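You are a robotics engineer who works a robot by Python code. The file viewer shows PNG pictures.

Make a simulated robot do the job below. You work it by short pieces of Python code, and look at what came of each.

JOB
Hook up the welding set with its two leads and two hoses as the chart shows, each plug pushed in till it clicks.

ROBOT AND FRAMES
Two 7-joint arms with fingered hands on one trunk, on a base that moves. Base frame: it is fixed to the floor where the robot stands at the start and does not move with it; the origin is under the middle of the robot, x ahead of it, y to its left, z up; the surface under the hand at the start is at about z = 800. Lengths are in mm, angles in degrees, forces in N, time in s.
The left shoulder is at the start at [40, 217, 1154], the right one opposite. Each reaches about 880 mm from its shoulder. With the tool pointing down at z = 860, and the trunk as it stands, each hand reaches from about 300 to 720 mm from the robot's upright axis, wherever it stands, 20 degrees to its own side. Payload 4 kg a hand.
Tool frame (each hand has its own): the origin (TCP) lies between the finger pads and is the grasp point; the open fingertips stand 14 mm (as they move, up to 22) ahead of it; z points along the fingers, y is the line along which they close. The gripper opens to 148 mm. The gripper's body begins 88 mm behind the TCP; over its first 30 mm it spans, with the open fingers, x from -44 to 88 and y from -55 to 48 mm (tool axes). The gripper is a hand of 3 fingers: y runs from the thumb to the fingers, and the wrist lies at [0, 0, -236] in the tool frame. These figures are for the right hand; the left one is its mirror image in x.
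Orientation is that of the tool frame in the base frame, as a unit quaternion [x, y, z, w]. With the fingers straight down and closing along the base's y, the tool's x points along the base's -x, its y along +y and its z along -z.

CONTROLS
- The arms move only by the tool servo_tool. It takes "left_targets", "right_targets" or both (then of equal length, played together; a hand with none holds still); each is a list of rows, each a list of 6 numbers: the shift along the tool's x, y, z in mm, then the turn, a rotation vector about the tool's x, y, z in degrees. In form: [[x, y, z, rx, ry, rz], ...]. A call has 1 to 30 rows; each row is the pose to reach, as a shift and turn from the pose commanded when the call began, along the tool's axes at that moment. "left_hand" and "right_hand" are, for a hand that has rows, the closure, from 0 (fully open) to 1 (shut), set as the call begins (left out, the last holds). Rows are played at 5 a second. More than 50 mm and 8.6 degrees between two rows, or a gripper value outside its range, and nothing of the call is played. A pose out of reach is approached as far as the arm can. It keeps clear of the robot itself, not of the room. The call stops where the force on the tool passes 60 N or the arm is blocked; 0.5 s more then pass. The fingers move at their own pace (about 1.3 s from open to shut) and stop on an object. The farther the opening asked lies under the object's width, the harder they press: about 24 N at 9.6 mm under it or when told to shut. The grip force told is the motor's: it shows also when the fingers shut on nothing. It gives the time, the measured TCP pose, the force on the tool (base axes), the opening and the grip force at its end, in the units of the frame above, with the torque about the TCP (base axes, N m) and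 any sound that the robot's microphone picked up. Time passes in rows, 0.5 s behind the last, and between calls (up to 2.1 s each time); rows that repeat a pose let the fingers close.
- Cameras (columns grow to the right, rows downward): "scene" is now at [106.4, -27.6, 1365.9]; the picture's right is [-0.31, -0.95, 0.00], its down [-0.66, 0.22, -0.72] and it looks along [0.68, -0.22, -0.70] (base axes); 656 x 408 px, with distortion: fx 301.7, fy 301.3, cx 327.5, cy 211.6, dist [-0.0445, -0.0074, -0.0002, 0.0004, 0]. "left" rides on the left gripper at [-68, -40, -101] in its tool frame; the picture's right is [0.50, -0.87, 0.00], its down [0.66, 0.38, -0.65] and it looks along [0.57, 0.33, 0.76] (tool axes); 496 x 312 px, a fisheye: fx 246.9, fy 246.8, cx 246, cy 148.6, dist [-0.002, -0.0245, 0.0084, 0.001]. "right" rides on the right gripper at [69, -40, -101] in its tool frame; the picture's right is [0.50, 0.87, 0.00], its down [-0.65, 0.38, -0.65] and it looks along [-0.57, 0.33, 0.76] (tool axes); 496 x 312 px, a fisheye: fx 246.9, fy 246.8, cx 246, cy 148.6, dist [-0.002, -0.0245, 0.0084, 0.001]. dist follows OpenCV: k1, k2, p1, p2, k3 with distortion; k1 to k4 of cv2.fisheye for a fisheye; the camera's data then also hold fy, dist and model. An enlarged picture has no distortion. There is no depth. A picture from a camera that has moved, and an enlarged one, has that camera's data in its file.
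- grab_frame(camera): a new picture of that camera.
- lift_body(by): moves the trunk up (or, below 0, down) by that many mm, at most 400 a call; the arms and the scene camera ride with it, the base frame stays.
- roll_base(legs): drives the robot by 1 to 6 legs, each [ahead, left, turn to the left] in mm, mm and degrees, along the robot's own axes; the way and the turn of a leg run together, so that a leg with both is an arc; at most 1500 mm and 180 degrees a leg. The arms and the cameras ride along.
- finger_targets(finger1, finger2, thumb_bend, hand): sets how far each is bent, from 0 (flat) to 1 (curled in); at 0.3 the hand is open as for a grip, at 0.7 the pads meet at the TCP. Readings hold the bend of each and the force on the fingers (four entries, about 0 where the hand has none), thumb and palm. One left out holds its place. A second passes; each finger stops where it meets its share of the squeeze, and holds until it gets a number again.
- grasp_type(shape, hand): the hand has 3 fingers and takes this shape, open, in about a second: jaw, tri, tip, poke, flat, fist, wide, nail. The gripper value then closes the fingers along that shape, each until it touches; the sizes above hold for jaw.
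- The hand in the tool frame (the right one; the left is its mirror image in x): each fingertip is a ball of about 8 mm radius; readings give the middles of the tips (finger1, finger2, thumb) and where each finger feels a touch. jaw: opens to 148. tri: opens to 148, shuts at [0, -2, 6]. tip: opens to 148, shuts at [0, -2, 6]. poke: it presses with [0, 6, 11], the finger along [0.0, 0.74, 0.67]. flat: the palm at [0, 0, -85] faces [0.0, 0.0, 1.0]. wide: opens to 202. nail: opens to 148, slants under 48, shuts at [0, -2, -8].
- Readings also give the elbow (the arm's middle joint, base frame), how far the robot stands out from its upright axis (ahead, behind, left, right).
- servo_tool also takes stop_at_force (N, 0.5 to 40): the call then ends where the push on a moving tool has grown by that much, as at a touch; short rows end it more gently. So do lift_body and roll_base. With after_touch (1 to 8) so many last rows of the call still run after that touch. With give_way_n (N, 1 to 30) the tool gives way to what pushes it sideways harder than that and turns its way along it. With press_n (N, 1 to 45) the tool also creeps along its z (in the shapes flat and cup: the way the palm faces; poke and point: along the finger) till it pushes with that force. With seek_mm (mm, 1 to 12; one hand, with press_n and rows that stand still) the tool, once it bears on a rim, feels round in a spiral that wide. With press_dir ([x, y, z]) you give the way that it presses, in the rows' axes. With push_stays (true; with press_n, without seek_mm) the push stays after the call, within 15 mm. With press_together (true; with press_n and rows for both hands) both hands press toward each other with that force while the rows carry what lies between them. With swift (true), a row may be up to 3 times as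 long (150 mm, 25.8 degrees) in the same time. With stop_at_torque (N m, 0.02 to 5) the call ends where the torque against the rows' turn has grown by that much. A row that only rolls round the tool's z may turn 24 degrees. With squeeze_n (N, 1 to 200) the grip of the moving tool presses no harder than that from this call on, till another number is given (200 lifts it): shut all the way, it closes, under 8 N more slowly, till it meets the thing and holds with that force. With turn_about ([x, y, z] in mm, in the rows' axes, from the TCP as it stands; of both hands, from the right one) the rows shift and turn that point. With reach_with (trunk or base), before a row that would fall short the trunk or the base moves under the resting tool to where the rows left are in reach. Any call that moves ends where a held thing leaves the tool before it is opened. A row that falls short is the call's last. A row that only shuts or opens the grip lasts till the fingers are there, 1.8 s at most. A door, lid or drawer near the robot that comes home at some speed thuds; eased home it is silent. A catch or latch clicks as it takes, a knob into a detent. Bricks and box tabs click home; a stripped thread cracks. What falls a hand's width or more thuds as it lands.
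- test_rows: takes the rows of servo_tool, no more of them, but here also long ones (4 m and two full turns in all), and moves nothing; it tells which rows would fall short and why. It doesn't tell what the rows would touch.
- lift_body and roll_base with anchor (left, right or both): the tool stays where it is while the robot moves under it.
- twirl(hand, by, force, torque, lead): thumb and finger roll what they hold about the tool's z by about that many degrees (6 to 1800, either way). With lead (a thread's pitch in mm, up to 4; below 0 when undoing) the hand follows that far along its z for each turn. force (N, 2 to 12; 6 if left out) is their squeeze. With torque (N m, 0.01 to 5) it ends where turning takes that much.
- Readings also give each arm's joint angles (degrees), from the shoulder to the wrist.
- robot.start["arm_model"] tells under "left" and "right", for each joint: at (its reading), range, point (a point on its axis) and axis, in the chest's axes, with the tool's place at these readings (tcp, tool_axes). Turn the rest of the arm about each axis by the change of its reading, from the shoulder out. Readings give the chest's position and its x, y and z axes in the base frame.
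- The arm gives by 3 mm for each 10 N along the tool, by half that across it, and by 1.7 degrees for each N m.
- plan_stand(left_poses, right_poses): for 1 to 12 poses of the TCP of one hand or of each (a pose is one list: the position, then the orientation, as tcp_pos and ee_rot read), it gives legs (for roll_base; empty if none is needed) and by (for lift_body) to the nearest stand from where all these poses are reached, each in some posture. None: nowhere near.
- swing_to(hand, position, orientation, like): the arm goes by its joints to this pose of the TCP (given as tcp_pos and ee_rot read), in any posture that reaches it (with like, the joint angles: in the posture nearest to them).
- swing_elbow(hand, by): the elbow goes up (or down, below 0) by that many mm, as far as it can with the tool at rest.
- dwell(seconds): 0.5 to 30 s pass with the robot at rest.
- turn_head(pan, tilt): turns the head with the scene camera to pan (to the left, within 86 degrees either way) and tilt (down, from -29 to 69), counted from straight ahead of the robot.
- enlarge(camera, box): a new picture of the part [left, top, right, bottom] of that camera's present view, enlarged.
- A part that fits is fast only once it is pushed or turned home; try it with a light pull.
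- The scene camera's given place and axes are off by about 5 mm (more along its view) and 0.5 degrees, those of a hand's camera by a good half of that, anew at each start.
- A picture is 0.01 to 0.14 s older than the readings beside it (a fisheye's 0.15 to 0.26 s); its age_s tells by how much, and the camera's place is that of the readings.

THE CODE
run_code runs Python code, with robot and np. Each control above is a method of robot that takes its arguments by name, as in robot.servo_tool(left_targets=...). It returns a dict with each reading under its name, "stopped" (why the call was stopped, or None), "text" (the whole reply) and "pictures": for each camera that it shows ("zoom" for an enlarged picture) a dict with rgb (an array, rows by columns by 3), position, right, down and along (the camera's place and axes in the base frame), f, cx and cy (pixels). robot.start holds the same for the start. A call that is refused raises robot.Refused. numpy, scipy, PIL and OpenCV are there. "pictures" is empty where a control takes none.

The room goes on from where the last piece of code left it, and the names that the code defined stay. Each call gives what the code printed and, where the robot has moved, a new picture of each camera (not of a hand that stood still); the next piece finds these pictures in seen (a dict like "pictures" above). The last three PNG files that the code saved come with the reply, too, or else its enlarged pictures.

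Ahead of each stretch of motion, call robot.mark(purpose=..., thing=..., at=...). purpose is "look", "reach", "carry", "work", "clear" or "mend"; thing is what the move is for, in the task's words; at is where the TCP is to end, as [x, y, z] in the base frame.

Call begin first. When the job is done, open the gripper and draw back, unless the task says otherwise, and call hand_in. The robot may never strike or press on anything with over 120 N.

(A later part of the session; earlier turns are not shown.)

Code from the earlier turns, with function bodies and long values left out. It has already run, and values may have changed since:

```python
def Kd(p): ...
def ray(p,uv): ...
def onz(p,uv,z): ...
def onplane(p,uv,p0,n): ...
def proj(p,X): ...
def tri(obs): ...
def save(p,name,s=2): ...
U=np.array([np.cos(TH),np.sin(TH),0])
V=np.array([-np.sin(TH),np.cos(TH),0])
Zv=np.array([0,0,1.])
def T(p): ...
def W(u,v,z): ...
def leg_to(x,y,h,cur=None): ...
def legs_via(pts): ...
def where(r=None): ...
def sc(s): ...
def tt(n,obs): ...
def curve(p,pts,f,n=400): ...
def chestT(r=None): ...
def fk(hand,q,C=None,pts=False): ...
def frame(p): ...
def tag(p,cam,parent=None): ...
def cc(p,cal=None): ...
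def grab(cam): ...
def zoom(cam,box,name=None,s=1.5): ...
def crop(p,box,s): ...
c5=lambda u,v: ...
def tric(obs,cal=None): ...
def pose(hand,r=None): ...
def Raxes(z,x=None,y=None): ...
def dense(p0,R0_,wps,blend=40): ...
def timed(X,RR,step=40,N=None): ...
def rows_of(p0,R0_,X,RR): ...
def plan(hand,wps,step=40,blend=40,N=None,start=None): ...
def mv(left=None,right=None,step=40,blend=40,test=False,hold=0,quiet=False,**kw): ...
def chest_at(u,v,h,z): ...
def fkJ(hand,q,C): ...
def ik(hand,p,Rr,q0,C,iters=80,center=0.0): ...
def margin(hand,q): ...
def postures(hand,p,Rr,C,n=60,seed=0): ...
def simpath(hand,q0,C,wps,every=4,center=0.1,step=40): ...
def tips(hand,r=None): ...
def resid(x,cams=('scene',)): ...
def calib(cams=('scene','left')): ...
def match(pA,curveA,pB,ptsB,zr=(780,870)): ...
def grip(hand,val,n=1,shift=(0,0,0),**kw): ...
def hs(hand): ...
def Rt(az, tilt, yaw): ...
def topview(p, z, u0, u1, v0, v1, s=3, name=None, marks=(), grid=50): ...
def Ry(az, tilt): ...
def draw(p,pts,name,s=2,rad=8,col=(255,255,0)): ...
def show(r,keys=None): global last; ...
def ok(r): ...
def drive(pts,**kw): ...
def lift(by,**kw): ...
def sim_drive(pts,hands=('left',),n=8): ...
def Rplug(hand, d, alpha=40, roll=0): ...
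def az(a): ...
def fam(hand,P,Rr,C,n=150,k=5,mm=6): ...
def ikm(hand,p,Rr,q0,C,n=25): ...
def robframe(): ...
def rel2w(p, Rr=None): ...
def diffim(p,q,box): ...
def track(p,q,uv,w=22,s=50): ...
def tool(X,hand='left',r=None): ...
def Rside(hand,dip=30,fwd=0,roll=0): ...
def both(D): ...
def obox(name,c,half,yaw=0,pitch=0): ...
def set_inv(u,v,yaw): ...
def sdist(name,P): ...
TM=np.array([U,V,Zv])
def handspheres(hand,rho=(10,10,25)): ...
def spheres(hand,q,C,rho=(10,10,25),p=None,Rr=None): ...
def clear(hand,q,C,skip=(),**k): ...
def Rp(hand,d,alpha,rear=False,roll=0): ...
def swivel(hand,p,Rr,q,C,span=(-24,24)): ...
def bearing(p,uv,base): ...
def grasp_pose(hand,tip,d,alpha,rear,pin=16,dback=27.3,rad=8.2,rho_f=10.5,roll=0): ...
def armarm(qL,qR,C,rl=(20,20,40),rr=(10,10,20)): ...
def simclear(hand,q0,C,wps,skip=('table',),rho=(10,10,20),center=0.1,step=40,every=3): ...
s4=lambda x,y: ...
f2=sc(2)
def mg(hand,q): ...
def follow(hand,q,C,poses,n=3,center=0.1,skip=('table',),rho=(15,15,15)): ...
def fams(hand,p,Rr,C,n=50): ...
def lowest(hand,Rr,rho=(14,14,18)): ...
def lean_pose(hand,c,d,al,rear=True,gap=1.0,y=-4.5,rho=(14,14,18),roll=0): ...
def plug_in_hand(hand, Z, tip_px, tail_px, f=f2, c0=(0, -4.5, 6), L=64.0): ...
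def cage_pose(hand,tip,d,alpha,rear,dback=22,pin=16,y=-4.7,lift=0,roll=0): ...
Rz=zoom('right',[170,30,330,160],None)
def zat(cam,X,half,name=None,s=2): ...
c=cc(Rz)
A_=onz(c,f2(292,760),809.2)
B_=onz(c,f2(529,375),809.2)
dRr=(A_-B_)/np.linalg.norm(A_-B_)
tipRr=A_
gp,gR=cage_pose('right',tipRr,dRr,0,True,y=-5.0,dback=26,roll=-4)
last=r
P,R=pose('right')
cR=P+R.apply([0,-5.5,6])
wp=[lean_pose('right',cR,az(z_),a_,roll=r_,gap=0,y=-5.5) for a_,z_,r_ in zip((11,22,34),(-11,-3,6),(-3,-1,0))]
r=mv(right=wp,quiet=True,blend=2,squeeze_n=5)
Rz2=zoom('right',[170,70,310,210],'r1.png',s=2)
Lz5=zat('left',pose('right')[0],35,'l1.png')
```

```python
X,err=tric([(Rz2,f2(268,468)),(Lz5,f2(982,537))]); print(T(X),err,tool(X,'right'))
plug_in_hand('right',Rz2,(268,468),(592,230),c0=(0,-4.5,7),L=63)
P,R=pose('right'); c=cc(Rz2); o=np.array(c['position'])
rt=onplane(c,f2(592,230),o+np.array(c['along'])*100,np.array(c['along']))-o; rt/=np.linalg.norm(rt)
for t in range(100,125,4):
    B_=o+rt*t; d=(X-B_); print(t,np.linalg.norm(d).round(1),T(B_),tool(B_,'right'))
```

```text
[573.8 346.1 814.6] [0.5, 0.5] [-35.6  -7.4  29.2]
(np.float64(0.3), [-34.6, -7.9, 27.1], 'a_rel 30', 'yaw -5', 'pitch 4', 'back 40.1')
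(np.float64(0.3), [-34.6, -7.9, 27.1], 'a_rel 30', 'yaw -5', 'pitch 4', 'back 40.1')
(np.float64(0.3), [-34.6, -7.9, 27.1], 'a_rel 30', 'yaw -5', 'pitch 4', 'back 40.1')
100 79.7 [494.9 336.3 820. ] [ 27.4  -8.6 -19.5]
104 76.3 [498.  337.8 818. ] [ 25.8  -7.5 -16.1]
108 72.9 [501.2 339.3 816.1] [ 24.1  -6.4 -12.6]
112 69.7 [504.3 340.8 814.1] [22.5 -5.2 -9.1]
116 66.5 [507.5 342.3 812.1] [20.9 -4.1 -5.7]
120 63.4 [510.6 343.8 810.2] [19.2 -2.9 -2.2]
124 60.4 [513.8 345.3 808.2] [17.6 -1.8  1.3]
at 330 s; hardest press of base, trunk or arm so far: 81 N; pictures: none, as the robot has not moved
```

```python
P,R=pose('right'); cR=np.array(W(533,346.5,809.2))
d_=az(-13); Rr=Rp('right',d_,0,True,-4); gp=cR-d_*4-Rr.apply([0,-5.5,6]); gp[2]=817.6
robot.mark(purpose='mend',thing='blue hose, right plug',at=list(gp))
w1=lean_pose('right',cR,az(-3),17,roll=-2,gap=2,y=-5.5,rho=(28,28,28))
r=mv(right=[w1,(gp,Rr)],right_hand=0.72,quiet=True,blend=2); hs('right'); print(last.get('right_touch'),[T(x)[2].round(1) for x in tips('right')])
Rz3=zoom('right',[170,50,310,190],'r1.png',s=2)
```

```text
right at [532.4 352.9 816.8] err [ 2.  -0.2 -0.8] deg 0.3 elbow [ 318.7  194.7 1087.1] q [80.0, 9.9, -89.0, 55.0, -133.4, 105.5, 115.4]
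   right w 41.2 F 0.3 bend [0.59, 0.59, 0.59] ff [0.0, 0.0, 0.1, 0.0, 0.0, 0.0] tips [[25.3, 14.6, 5.8], [-23.6, 13.9, 6.4], [0.4, -28.7, 5.8]] force [-0.5 -0.1  0. ] tq [0.0, 0.05, 0.0]
None [np.float64(810.0), np.float64(809.3), np.float64(813.1)]
at 332 s; hardest press of base, trunk or arm so far: 81 N; pictures: scene, right, r1.png
```

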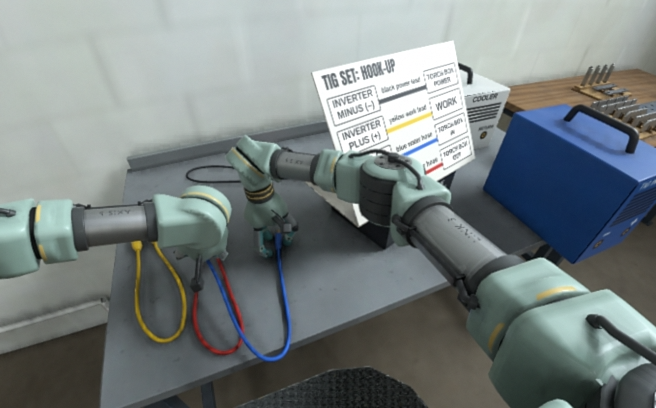

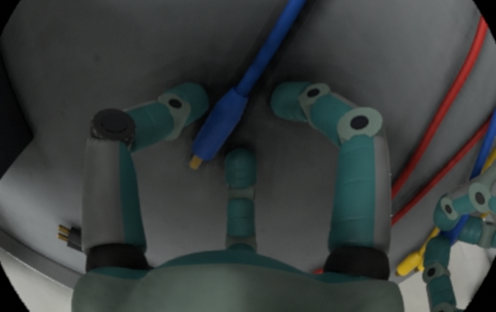

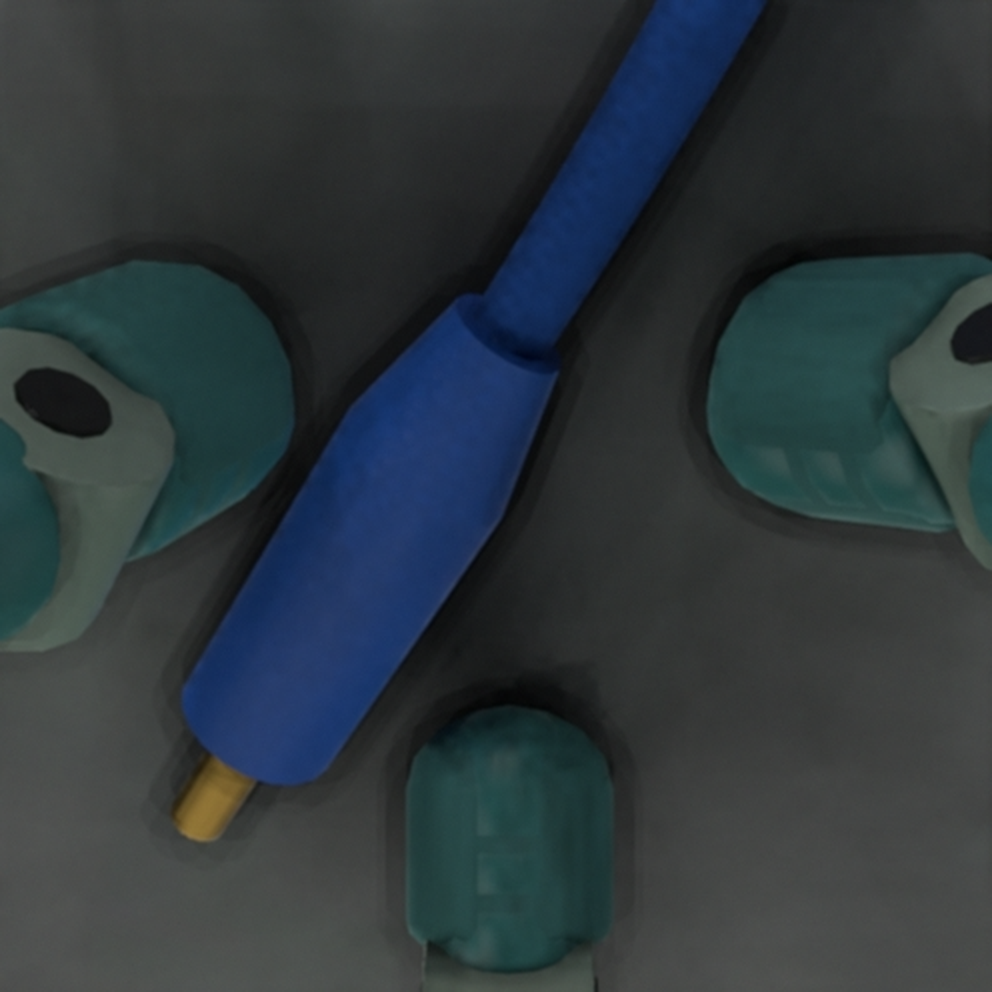

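```python
c=cc(Rz3); A_=onz(c,f2(199,823),809.0); B_=onz(c,f2(509,332),809.0); dRr=(A_-B_)/np.linalg.norm(A_-B_); tipRr=A_; azR=np.degrees(np.arctan2(dRr@V,dRr@U))
print(T(A_),T(B_),np.linalg.norm(A_-B_),azR,tool(A_,'right'),tool(B_,'right'))
gp,gR=cage_pose('right',tipRr,dRr,0,True,y=-5.0,dback=28,roll=-3); gp[2]=815.6
print(T(gp))
r=mv(right=[(gp,gR)],quiet=True)
r=grip('right',1.0,n=1,squeeze_n=9); print(last.get('right_touch'),[T(x)[2].round(1) for x in tips('right')])
Rz4=zoom('right',[170,70,310,210],'r1.png',s=2)
P,R=pose('right'); cR=P+R.apply([0,-5.5,6])
wp=[lean_pose('right',cR,az(azR+z_),a_,roll=r_,gap=1.0,y=-5.5) for a_,z_,r_ in zip((11,22,33),(-1,-2,-2),(-2,0,3))]
q2=simclear('right',last['right_joint angles'],chestT(),wp,every=0); print(q2.round(),armarm(np.array(last['left_joint angles']),q2,chestT()))
```

```text
[573.7 332.8 809. ] [513.  347.5 809. ] 62.43068240489236 -13.57989350131154 [-44.8  -9.6   8.4] [17.6 -9.1  8.5]
[532.2 348.3 815.6]
right at [531.7 348.6 815.1] err [-0.5  0.3 -0.5] deg 0.2 elbow [ 314.9  186.3 1088.7] q [79.6, 11.3, -88.2, 56.6, -133.3, 104.9, 116.3]
t 334.0 stopped: None | base [-83. 445.] 0.0 | L [527.4 507.2 865.4] F [-0.6  0.5 -0.2] | R [531.9 349.  815.2] F [-0.2 -0.4  0.1]
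   right w 20.1 F 8.6 bend [0.66, 0.67, 0.65] ff [4.0, 4.2, 0.0, 0.0, 7.6, 0.0] tips [[13.1, 8.8, 3.3], [-12.6, 10.4, 4.8], [0.2, -16.1, 6.0]] force [-0.2 -0.4  0.1] tq [-0.03, -0.01, -0.01]
[[12.0, 3.6, 5.6], [-12.2, 4.6, 5.6], [0.5, -10.8, 5.5]] [np.float64(811.4), np.float64(809.8), np.float64(810.1)]
worst (20, 'chart', 'fore', 0)
[  79.   22.  -99.   94. -163.   93.  161.] (25, 'fore', 'fore')
at 334 s; hardest press of base, trunk or arm so far: 81 N; pictures: scene, right, r1.png
```

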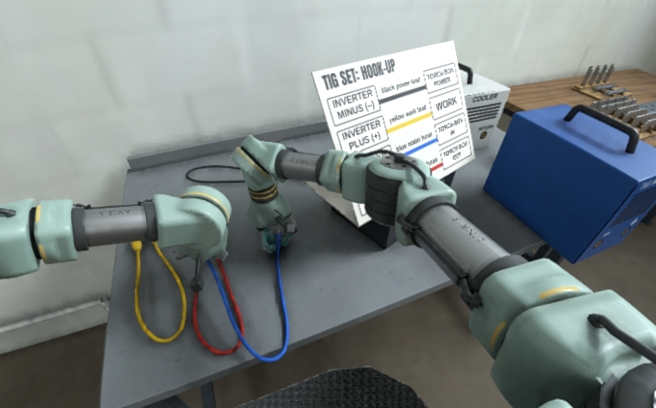

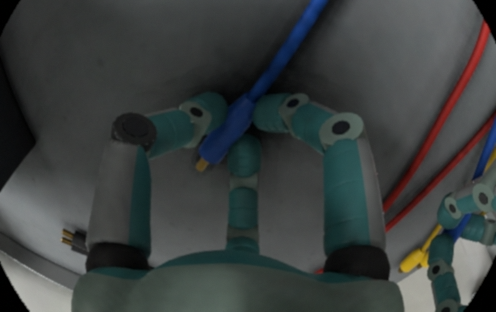

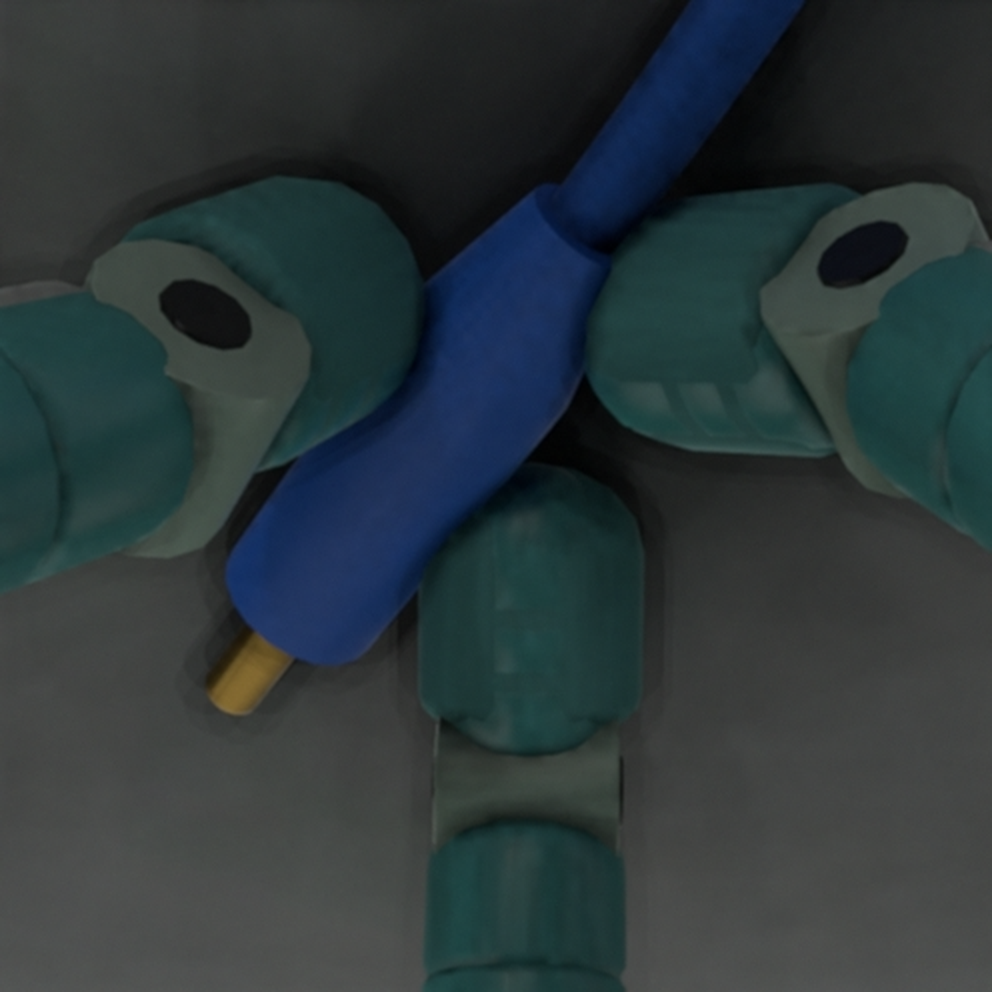

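```python
wp=[lean_pose('right',cR,az(azR+z_),a_,roll=r_,gap=1.5,y=-5.5) for a_,z_,r_ in zip((11,22,31),(-1,-2,-2),(-2,0,3))]
robot.mark(purpose='carry',thing='blue hose',at=list(wp[-1][0]))
r=mv(right=wp,quiet=True,blend=2); hs('right'); print(last.get('right_touch'),[T(x)[2].round(1) for x in tips('right')])
Rz5=zoom('right',[170,70,310,210],'r1.png',s=2)
Lz5=zat('left',pose('right')[0],35,'l1.png')
```

```text
right at [528.1 349.6 821.7] err [-0.8  0.4 -0.3] deg 0.5 elbow [ 294.5  117.1 1067.8] q [75.8, 22.4, -93.2, 94.3, -165.0, 96.0, 155.7]
   right w 15.8 F 7.8 bend [0.68, 0.72, 0.67] ff [5.3, 2.2, 0.1, 0.1, 5.2, 0.1] tips [[8.5, 8.6, 4.8], [-5.4, 3.2, 0.4], [0.0, -11.7, 4.5]] force [-0.2 -0.8  1.2] tq [0.0, -0.02, -0.03]
[[10.6, 4.0, 9.8], [-5.5, 0.2, 10.2], [0.7, -6.8, 7.2]] [np.float64(813.7), np.float64(824.3), np.float64(817.2)]
at 336 s; hardest press of base, trunk or arm so far: 81 N; pictures: scene, right, r1.png, l1.png
```

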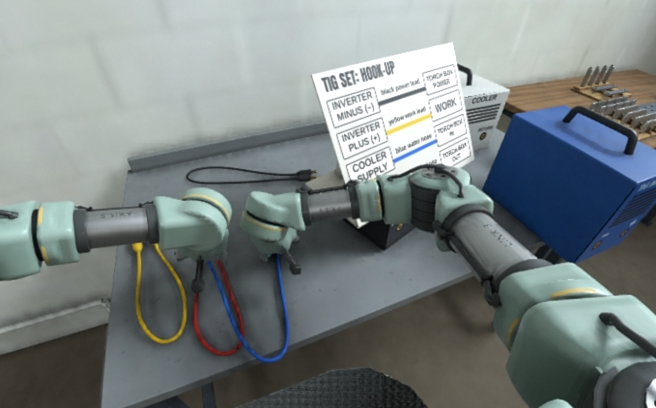

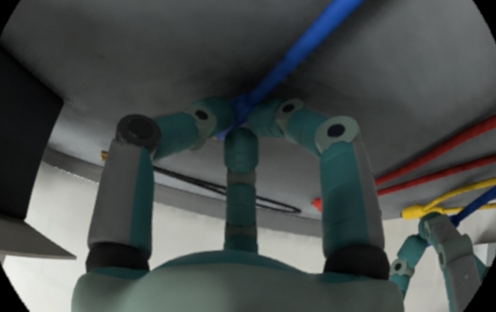

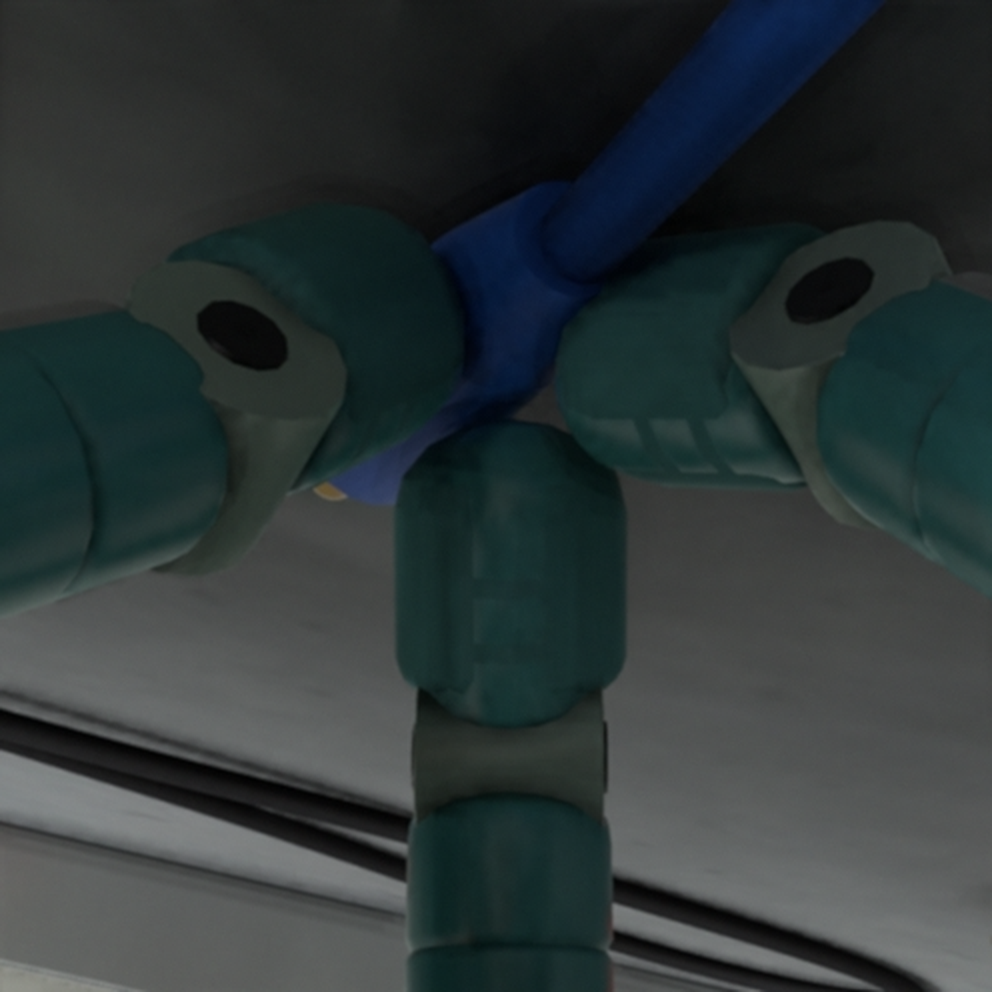

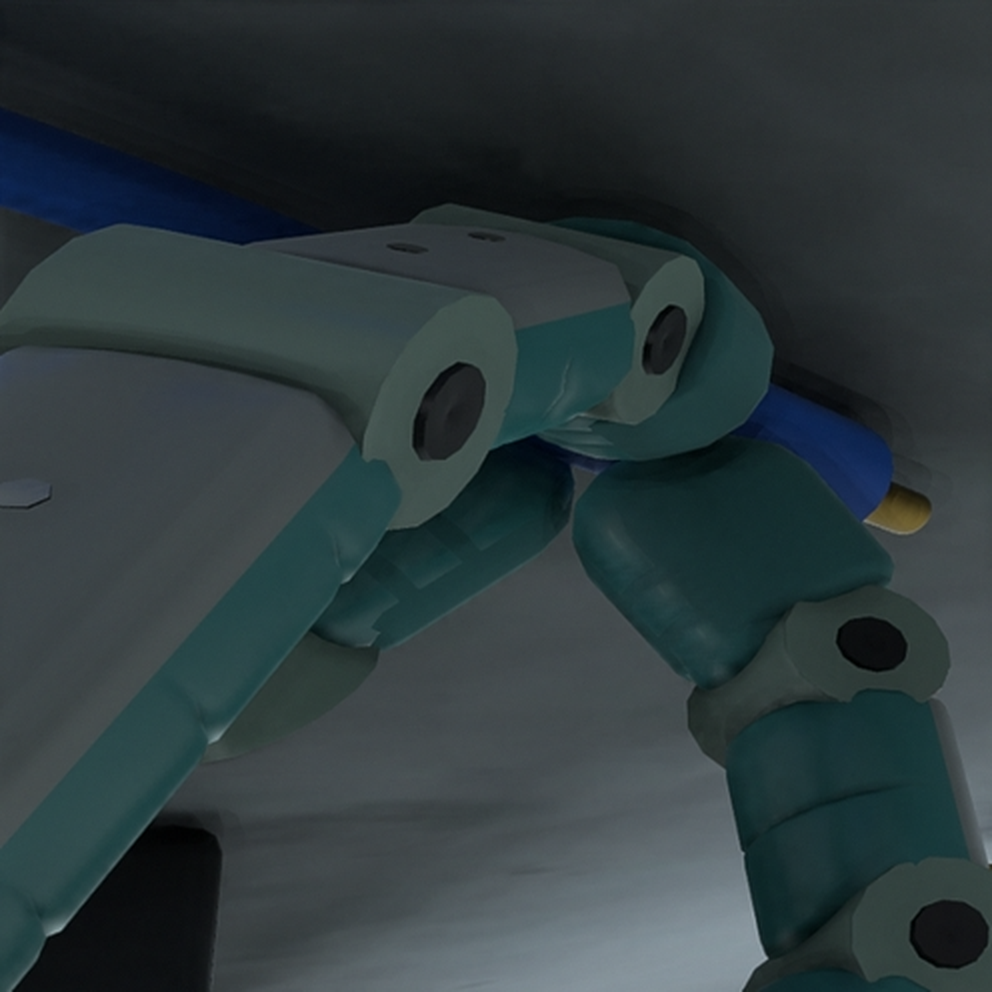

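```python
P,R=pose('left'); cL=P+R.apply([0,-5.5,6.5]); print(T(cL))
def hold_pose(hand,c,d,al,roll=0,y=-5.5,z=6,rear=True):
    Rr=Rp(hand,d,al,rear,roll); return c-Rr.apply([0,y,z]),Rr
wl=[hold_pose('left',cL+Zv*20,az(16),22),hold_pose('left',cL+Zv*38+U*4,az(18),9)]
P,R=pose('right'); cR=P+R.apply([0,-5.5,6])
wr=[hold_pose('right',cR+Zv*22,az(-14),24),hold_pose('right',cR+Zv*58-U*8,az(-14),12)]
robot.mark(purpose='mend',thing='blue hose, right plug',at=list(wr[-1][0]))
r=grip('right',0.70,n=1,shift=(0,0,6))
r=mv(left=wl,right=wr,quiet=True,step=14); hs('left'); print(last.get('left_touch'))
Lz6=zoom('left',[180,70,320,210],'l1.png',s=2)
Rz6=zoom('right',[160,10,330,180],'r1.png',s=2)
Lz7=zat('left',W(540,342,820),40,'l2.png')
```

```text
[529.5 513.3 860. ]
t 336.8 stopped: None | base [-83. 445.] 0.0 | L [527.3 506.9 865.5] F [ 0.5  0.2 -0.6] | R [528.5 348.4 826.6] F [ 0.  -0.4 -0.1]
   right w 27.3 F 0.1 bend [0.65, 0.68, 0.63] ff [0.1, 0.1, 0.0, 0.0, 0.0, 0.1] tips [[14.9, 12.2, 3.7], [-11.9, 6.8, 1.6], [0.3, -18.6, 4.9]] force [ 0.  -0.4 -0.1] tq [-0.02, -0.04, 0.0]
left at [534.  509.2 904.5] err [-0.3  1.5  0.6] deg 0.4 elbow [ 321.2  714.3 1173. ] q [93.2, 12.9, -99.4, 70.5, 116.3, -96.3, 15.3]
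right at [521.  351.3 882.8] err [-0.9  1.9  2.7] deg 0.1 elbow [ 309.3  133.6 1122.8] q [84.3, 19.8, -88.0, 81.0, -139.7, 104.0, 133.2]
   left w 19.3 F 14.1 bend [0.69, 0.69, 0.64] ff [8.9, 7.5, 0.0, 0.0, 16.0, 0.0] tips [[-9.2, 7.0, 2.9], [9.9, 6.5, 4.1], [0.5, -16.7, 5.3]] force [ 0.2  0.3 -0.2] tq [-0.01, -0.06, 0.01]
[[-9.6, 2.6, 3.7], [10.3, 0.8, 11.3], [0.4, -14.1, 6.7]]
at 339 s; hardest press of base, trunk or arm so far: 81 N; pictures: scene, right, left, l1.png, r1.png, l2.png
```

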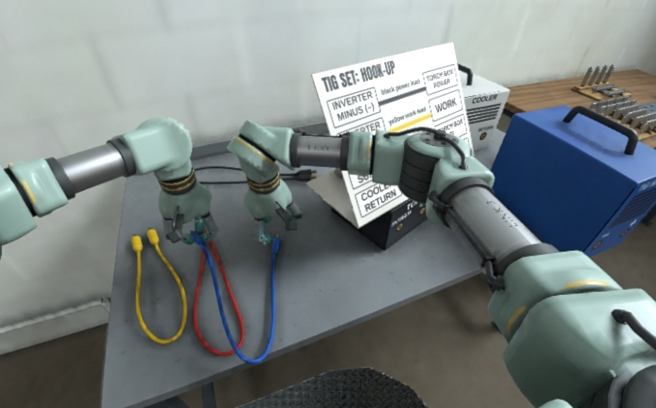

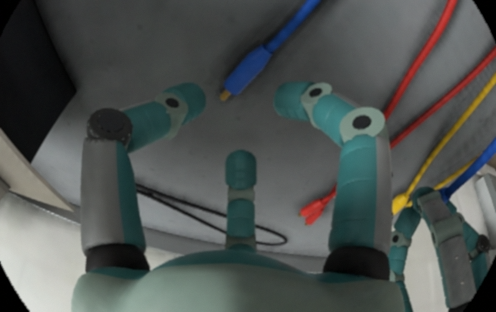

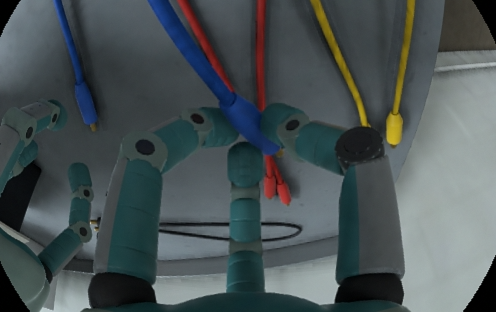

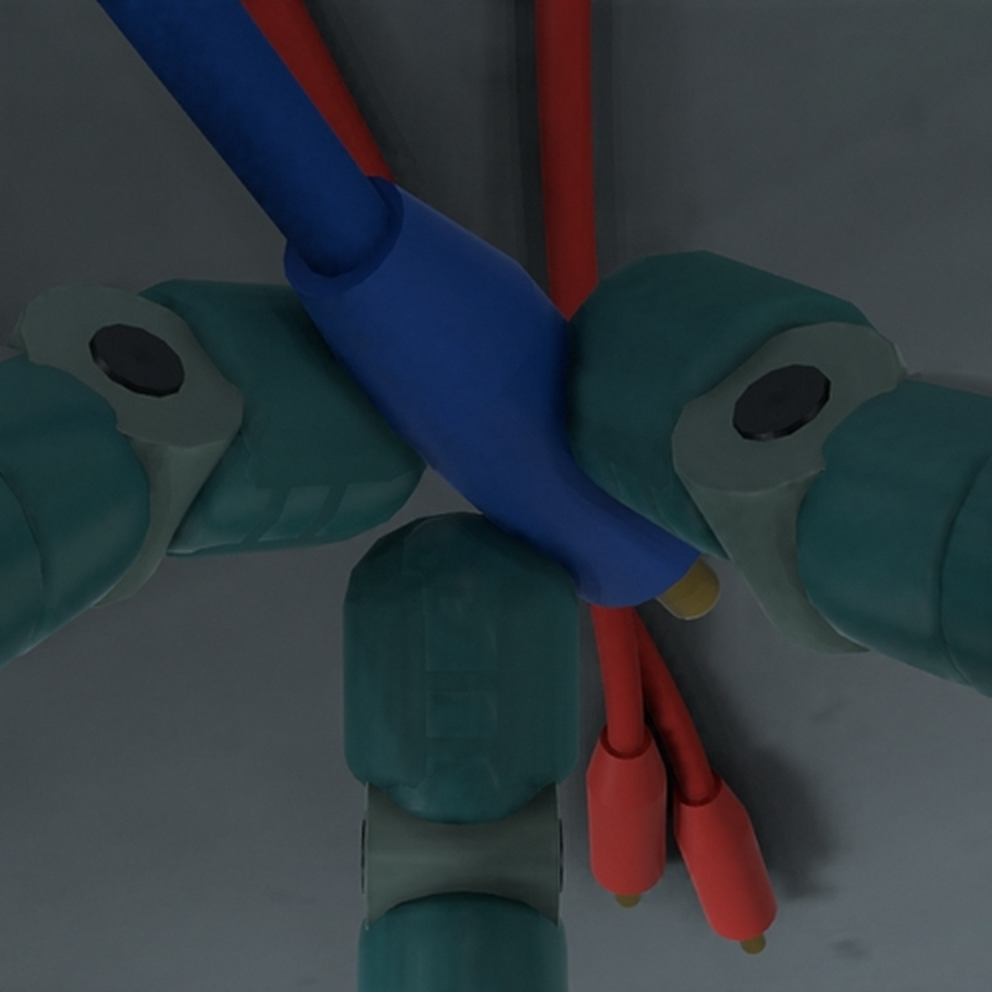

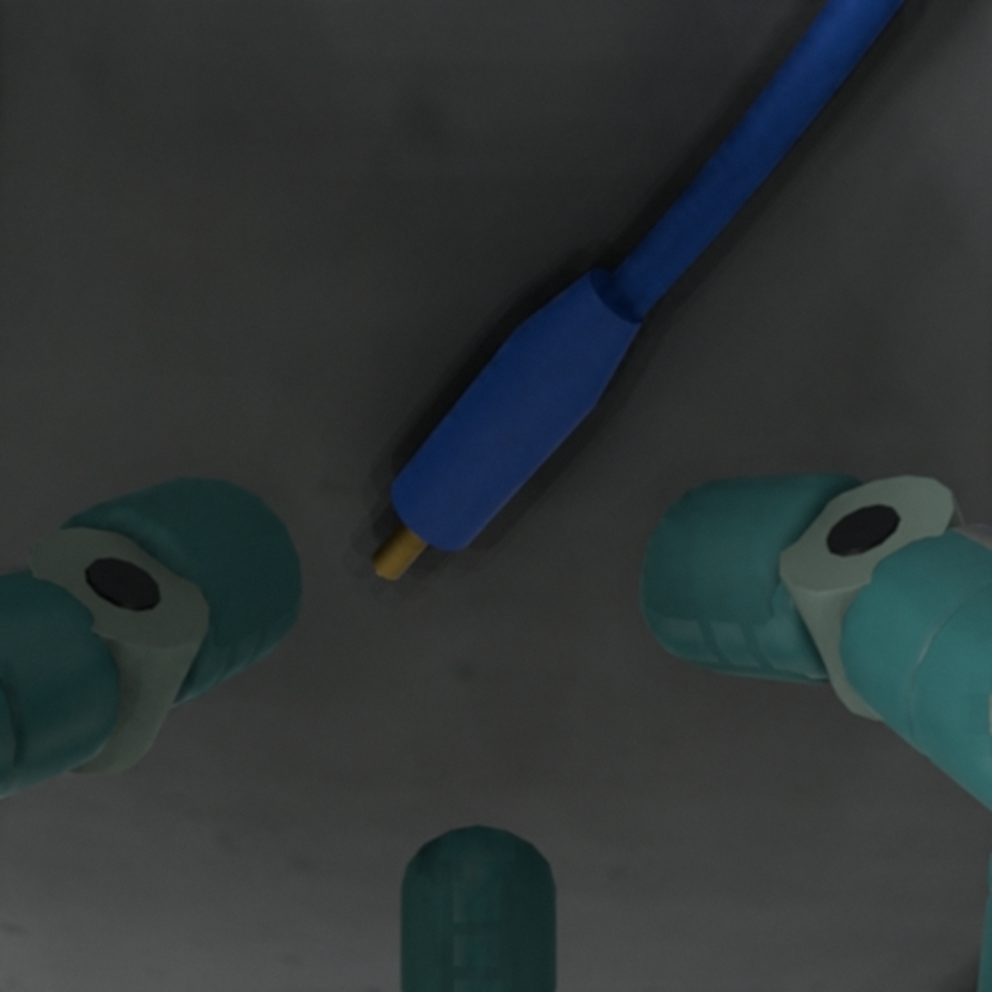

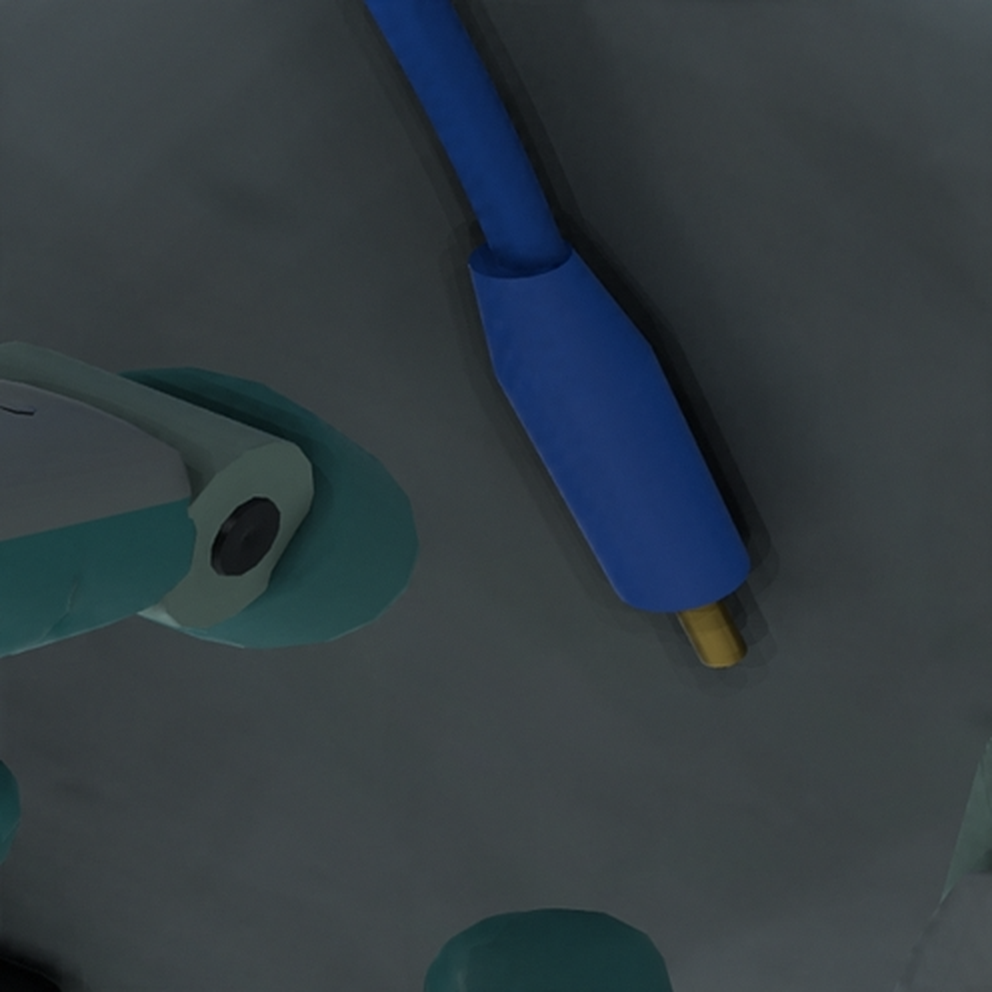

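```python
A_,e1=tric([(Rz6,f2(386,569)),(Lz7,f2(723,655))]); B_,e2=tric([(Rz6,f2(616,296)),(Lz7,f2(521,258))])
print(T(A_),e1,T(B_),e2,np.linalg.norm(A_-B_))
Sg=grab('scene'); Lg=grab('left'); Rg=grab('right')
Sz=zoom('scene',[180,220,320,380],'s1.png',s=1.5)
def bluemask(im):
    im=im.astype(int); return (im[...,2]>im[...,0]+35)&(im[...,2]>im[...,1]+22)
for nm,g in (('L',Lg),('R',Rg)):
    m=bluemask(g['rgb']); 
    for row in (2,20,40,60):
        xs=np.where(m[row])[0]; 
        if len(xs): print(nm,row,[int(np.mean(x)) for x in np.split(xs,np.where(np.diff(xs)>2)[0]+1)])
```

```text
[564.2 337.4 813.8] [0.8, 0.8] [507.6 357.9 812.4] [0.1, 0.1] 60.24830738453993
L 2 [57, 158]
L 20 [62, 169]
L 40 [68, 182]
L 60 [74, 196]
R 2 [311]
R 20 [296]
R 40 [278]
R 60 [255]
at 339 s; hardest press of base, trunk or arm so far: 81 N; pictures: s1.png
```

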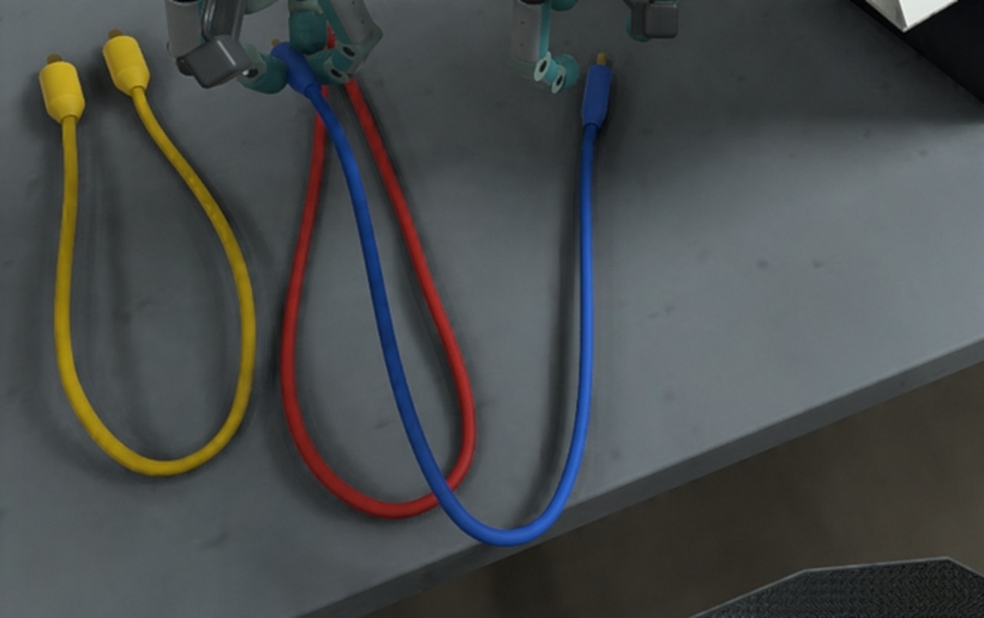

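```python
P,R=pose('left')
r=mv(left=[(P+Zv*75-V*5,R)],quiet=True,step=18); hs('left'); print(last.get('left_touch'))
Lz6=zoom('left',[180,70,320,210],'l1.png',s=2)
Rz6=zoom('right',[160,10,330,180],'r1.png',s=2)
Lz7=zat('left',W(535,345,820),32,'l2.png')
```

```text
left at [536.3 503.6 978. ] err [ 2.3 -0.7 -1.5] deg 0.2 elbow [ 315.6  709.  1216.1] q [100.3, 11.8, -97.9, 68.6, 125.2, -103.3, 16.6]
   left w 19.3 F 14.2 bend [0.69, 0.69, 0.64] ff [8.8, 7.5, 0.0, 0.1, 16.0, 0.0] tips [[-9.2, 7.0, 2.9], [9.9, 6.5, 4.1], [0.5, -16.7, 5.3]] force [ 1.4 -0.7 -0.4] tq [0.0, -0.11, 0.01]
[[-9.8, 2.2, 4.3], [10.3, 1.3, 12.0], [-0.5, -14.0, 6.1]]
at 341 s; hardest press of base, trunk or arm so far: 81 N; pictures: scene, left, l1.png, r1.png, l2.png
```

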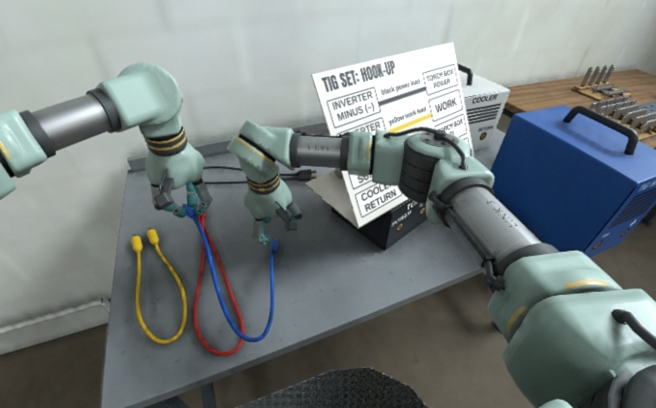

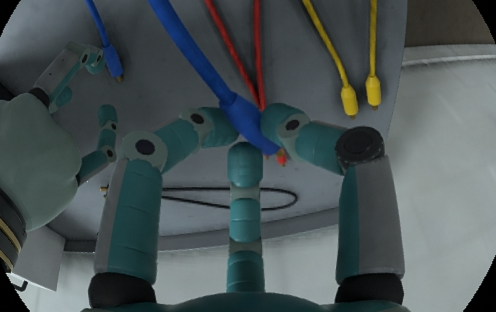

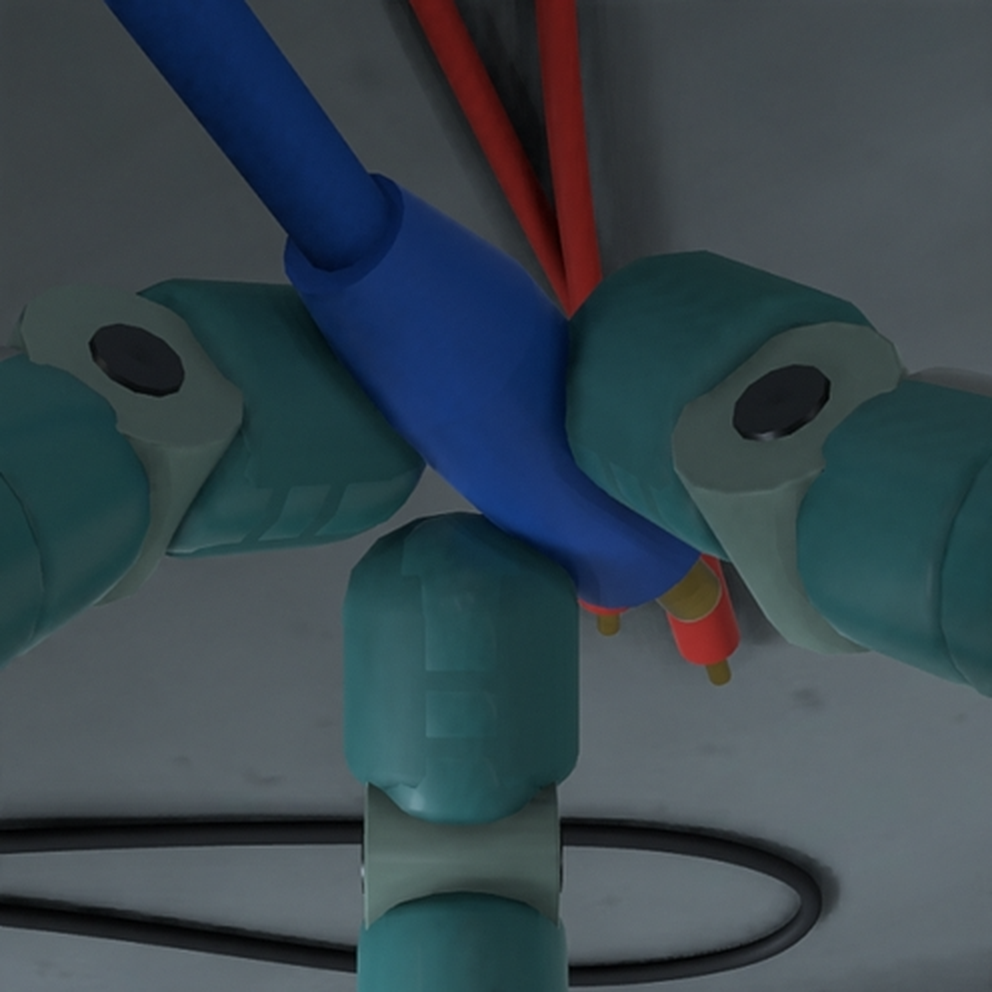

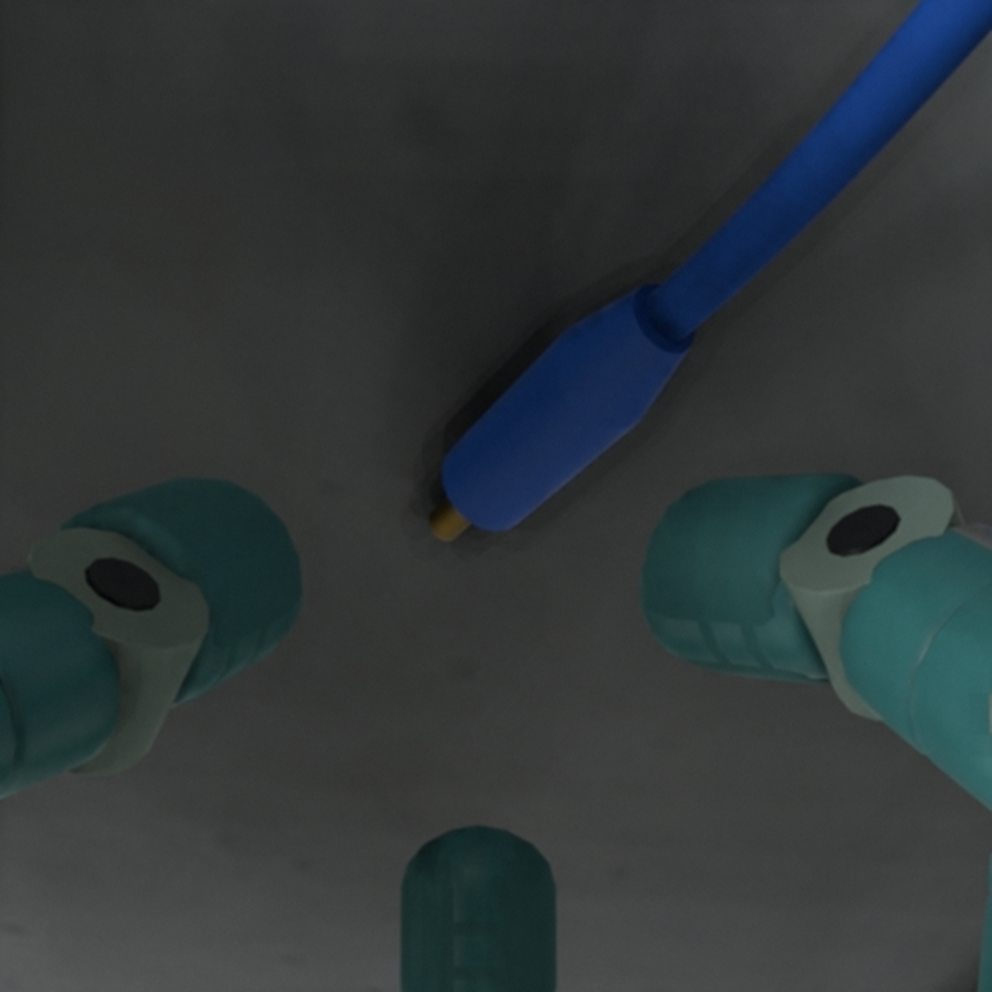

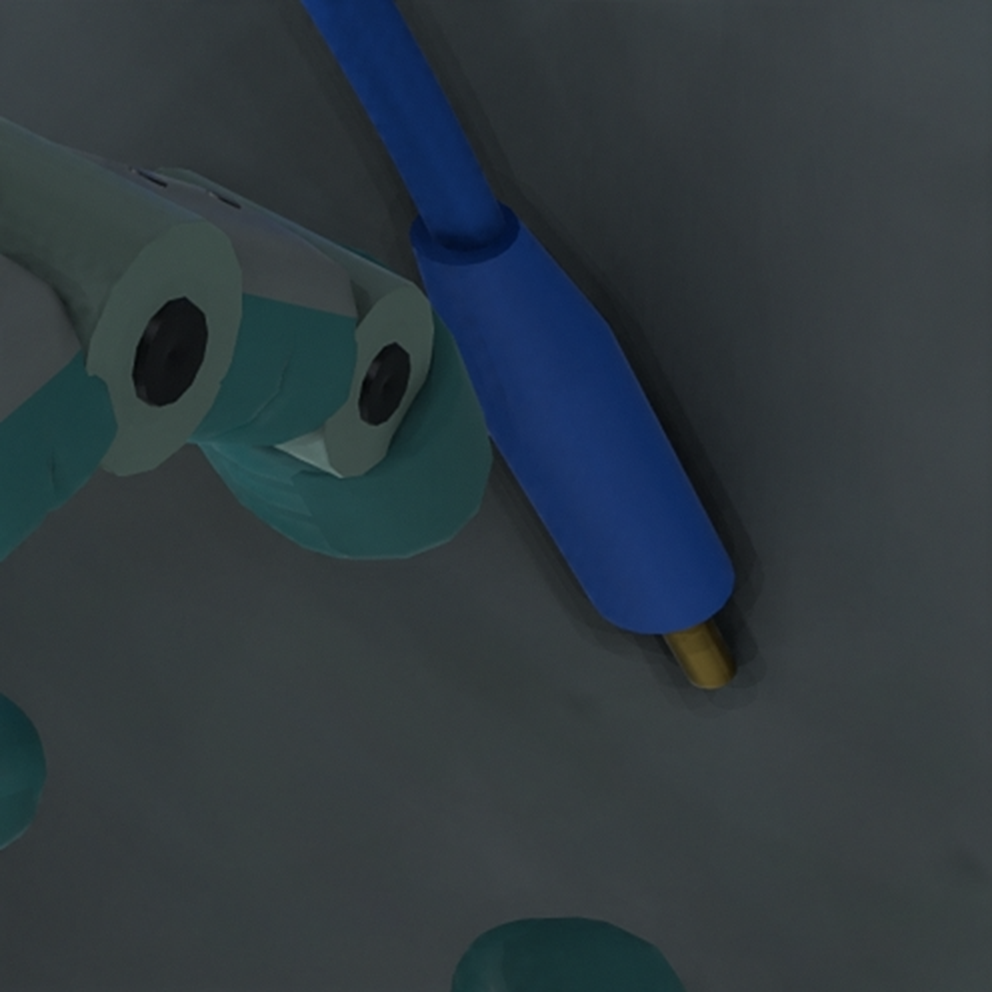

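```python
A_,e1=tric([(Rz6,f2(445,526)),(Lz7,f2(712,675))]); B_,e2=tric([(Rz6,f2(664,318)),(Lz7,f2(465,234))])
d=(A_-B_)/np.linalg.norm(A_-B_)
print(T(A_),e1,T(B_),e2,np.linalg.norm(A_-B_),'pitch',np.degrees(np.arcsin(d[2])),'az',np.degrees(np.arctan2(d@V,d@U)))
# single-camera check: the face's lower edge on the bench
c=cc(Rz6); o=np.array(c['position'])
for pit in (8,12,16,20):
    zt=801+7.6*np.cos(np.radians(pit))-15.5*np.sin(np.radians(pit)); zb=zt+62.5*np.sin(np.radians(pit))
    a_=onz(c,f2(445,526),zt); b_=onz(c,f2(664,318),zb); print(pit,T(a_),T(b_),np.linalg.norm(a_-b_).round(1))
```

```text
[555.3 344.6 810.1] [1.1, 1.1] [500.8 362.1 826.7] [0.0, 0.0] 59.6011594546989 pitch -16.185991126580443 az -17.807058594703157
8 [557.  345.2 806.4] [506.8 364.4 815.1] 54.5
12 [558.  345.3 805.2] [505.2 363.8 818.2] 57.4
16 [558.9 345.4 804. ] [503.6 363.2 821.3] 60.6
20 [559.9 345.4 802.8] [502.1 362.6 824.2] 64.0
at 341 s; hardest press of base, trunk or arm so far: 81 N; pictures: none, as the robot has not moved
```

```python
def dirv(a_,pit): return az(a_)*np.cos(np.radians(pit))+Zv*np.sin(np.radians(pit))
def deep_pose(hand,tip,d,arel,dback=26,pin=15.5,y=-5.5,z=2.7,roll=0,rear=True):
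    Rr=Rp(hand,d,arel,rear,roll); return tip-d*(pin+dback)-Rr.apply([0,y,z]),Rr
gp,gR=deep_pose('right',W(556,346,804),dirv(-17.5,-21),28)
print(T(gp),gR.apply([0,0,1])@TM.T)
robot.mark(purpose='reach',thing='blue hose, right plug',at=list(gp))
P,R=pose('left')
r=mv(left=[(P+Zv*25,R)],right=[(gp+Zv*27,gR)],quiet=True,step=14); hs('left'); print(last.get('left_touch'))
Rz6=zoom('right',[170,30,320,180],'r1.png',s=2)
Lz7=zat('left',W(530,352,820),30,'l2.png')
Sz7=zat('scene',W(530,352,820),25,'s1.png',s=1.5)
```

```text
[520.4 363.  821.6] [ 0.1 -0.  -1. ]
left at [ 536.9  503.7 1004. ] err [0.6 0.1 1. ] deg 0.0 elbow [ 310.5  703.1 1231.3] q [102.7, 11.3, -97.5, 67.3, 128.1, -105.8, 16.7]
right at [521.6 362.6 847.1] err [ 1.2 -0.4 -1.5] deg 0.1 elbow [ 313.2  156.9 1100.4] q [81.0, 16.2, -87.4, 73.0, -137.5, 103.3, 132.4]
   left w 19.3 F 14.1 bend [0.69, 0.69, 0.64] ff [8.9, 7.8, 0.1, 0.0, 16.3, 0.0] tips [[-9.2, 7.0, 2.9], [9.9, 6.5, 4.1], [0.5, -16.7, 5.3]] force [ 0.2  0.3 -1. ] tq [0.02, -0.07, 0.03]
[[-9.3, 2.0, 2.8], [11.0, 0.9, 12.2], [-0.1, -13.4, 5.9]]
at 343 s; hardest press of base, trunk or arm so far: 81 N; pictures: scene, right, left, r1.png, l2.png, s1.png
```

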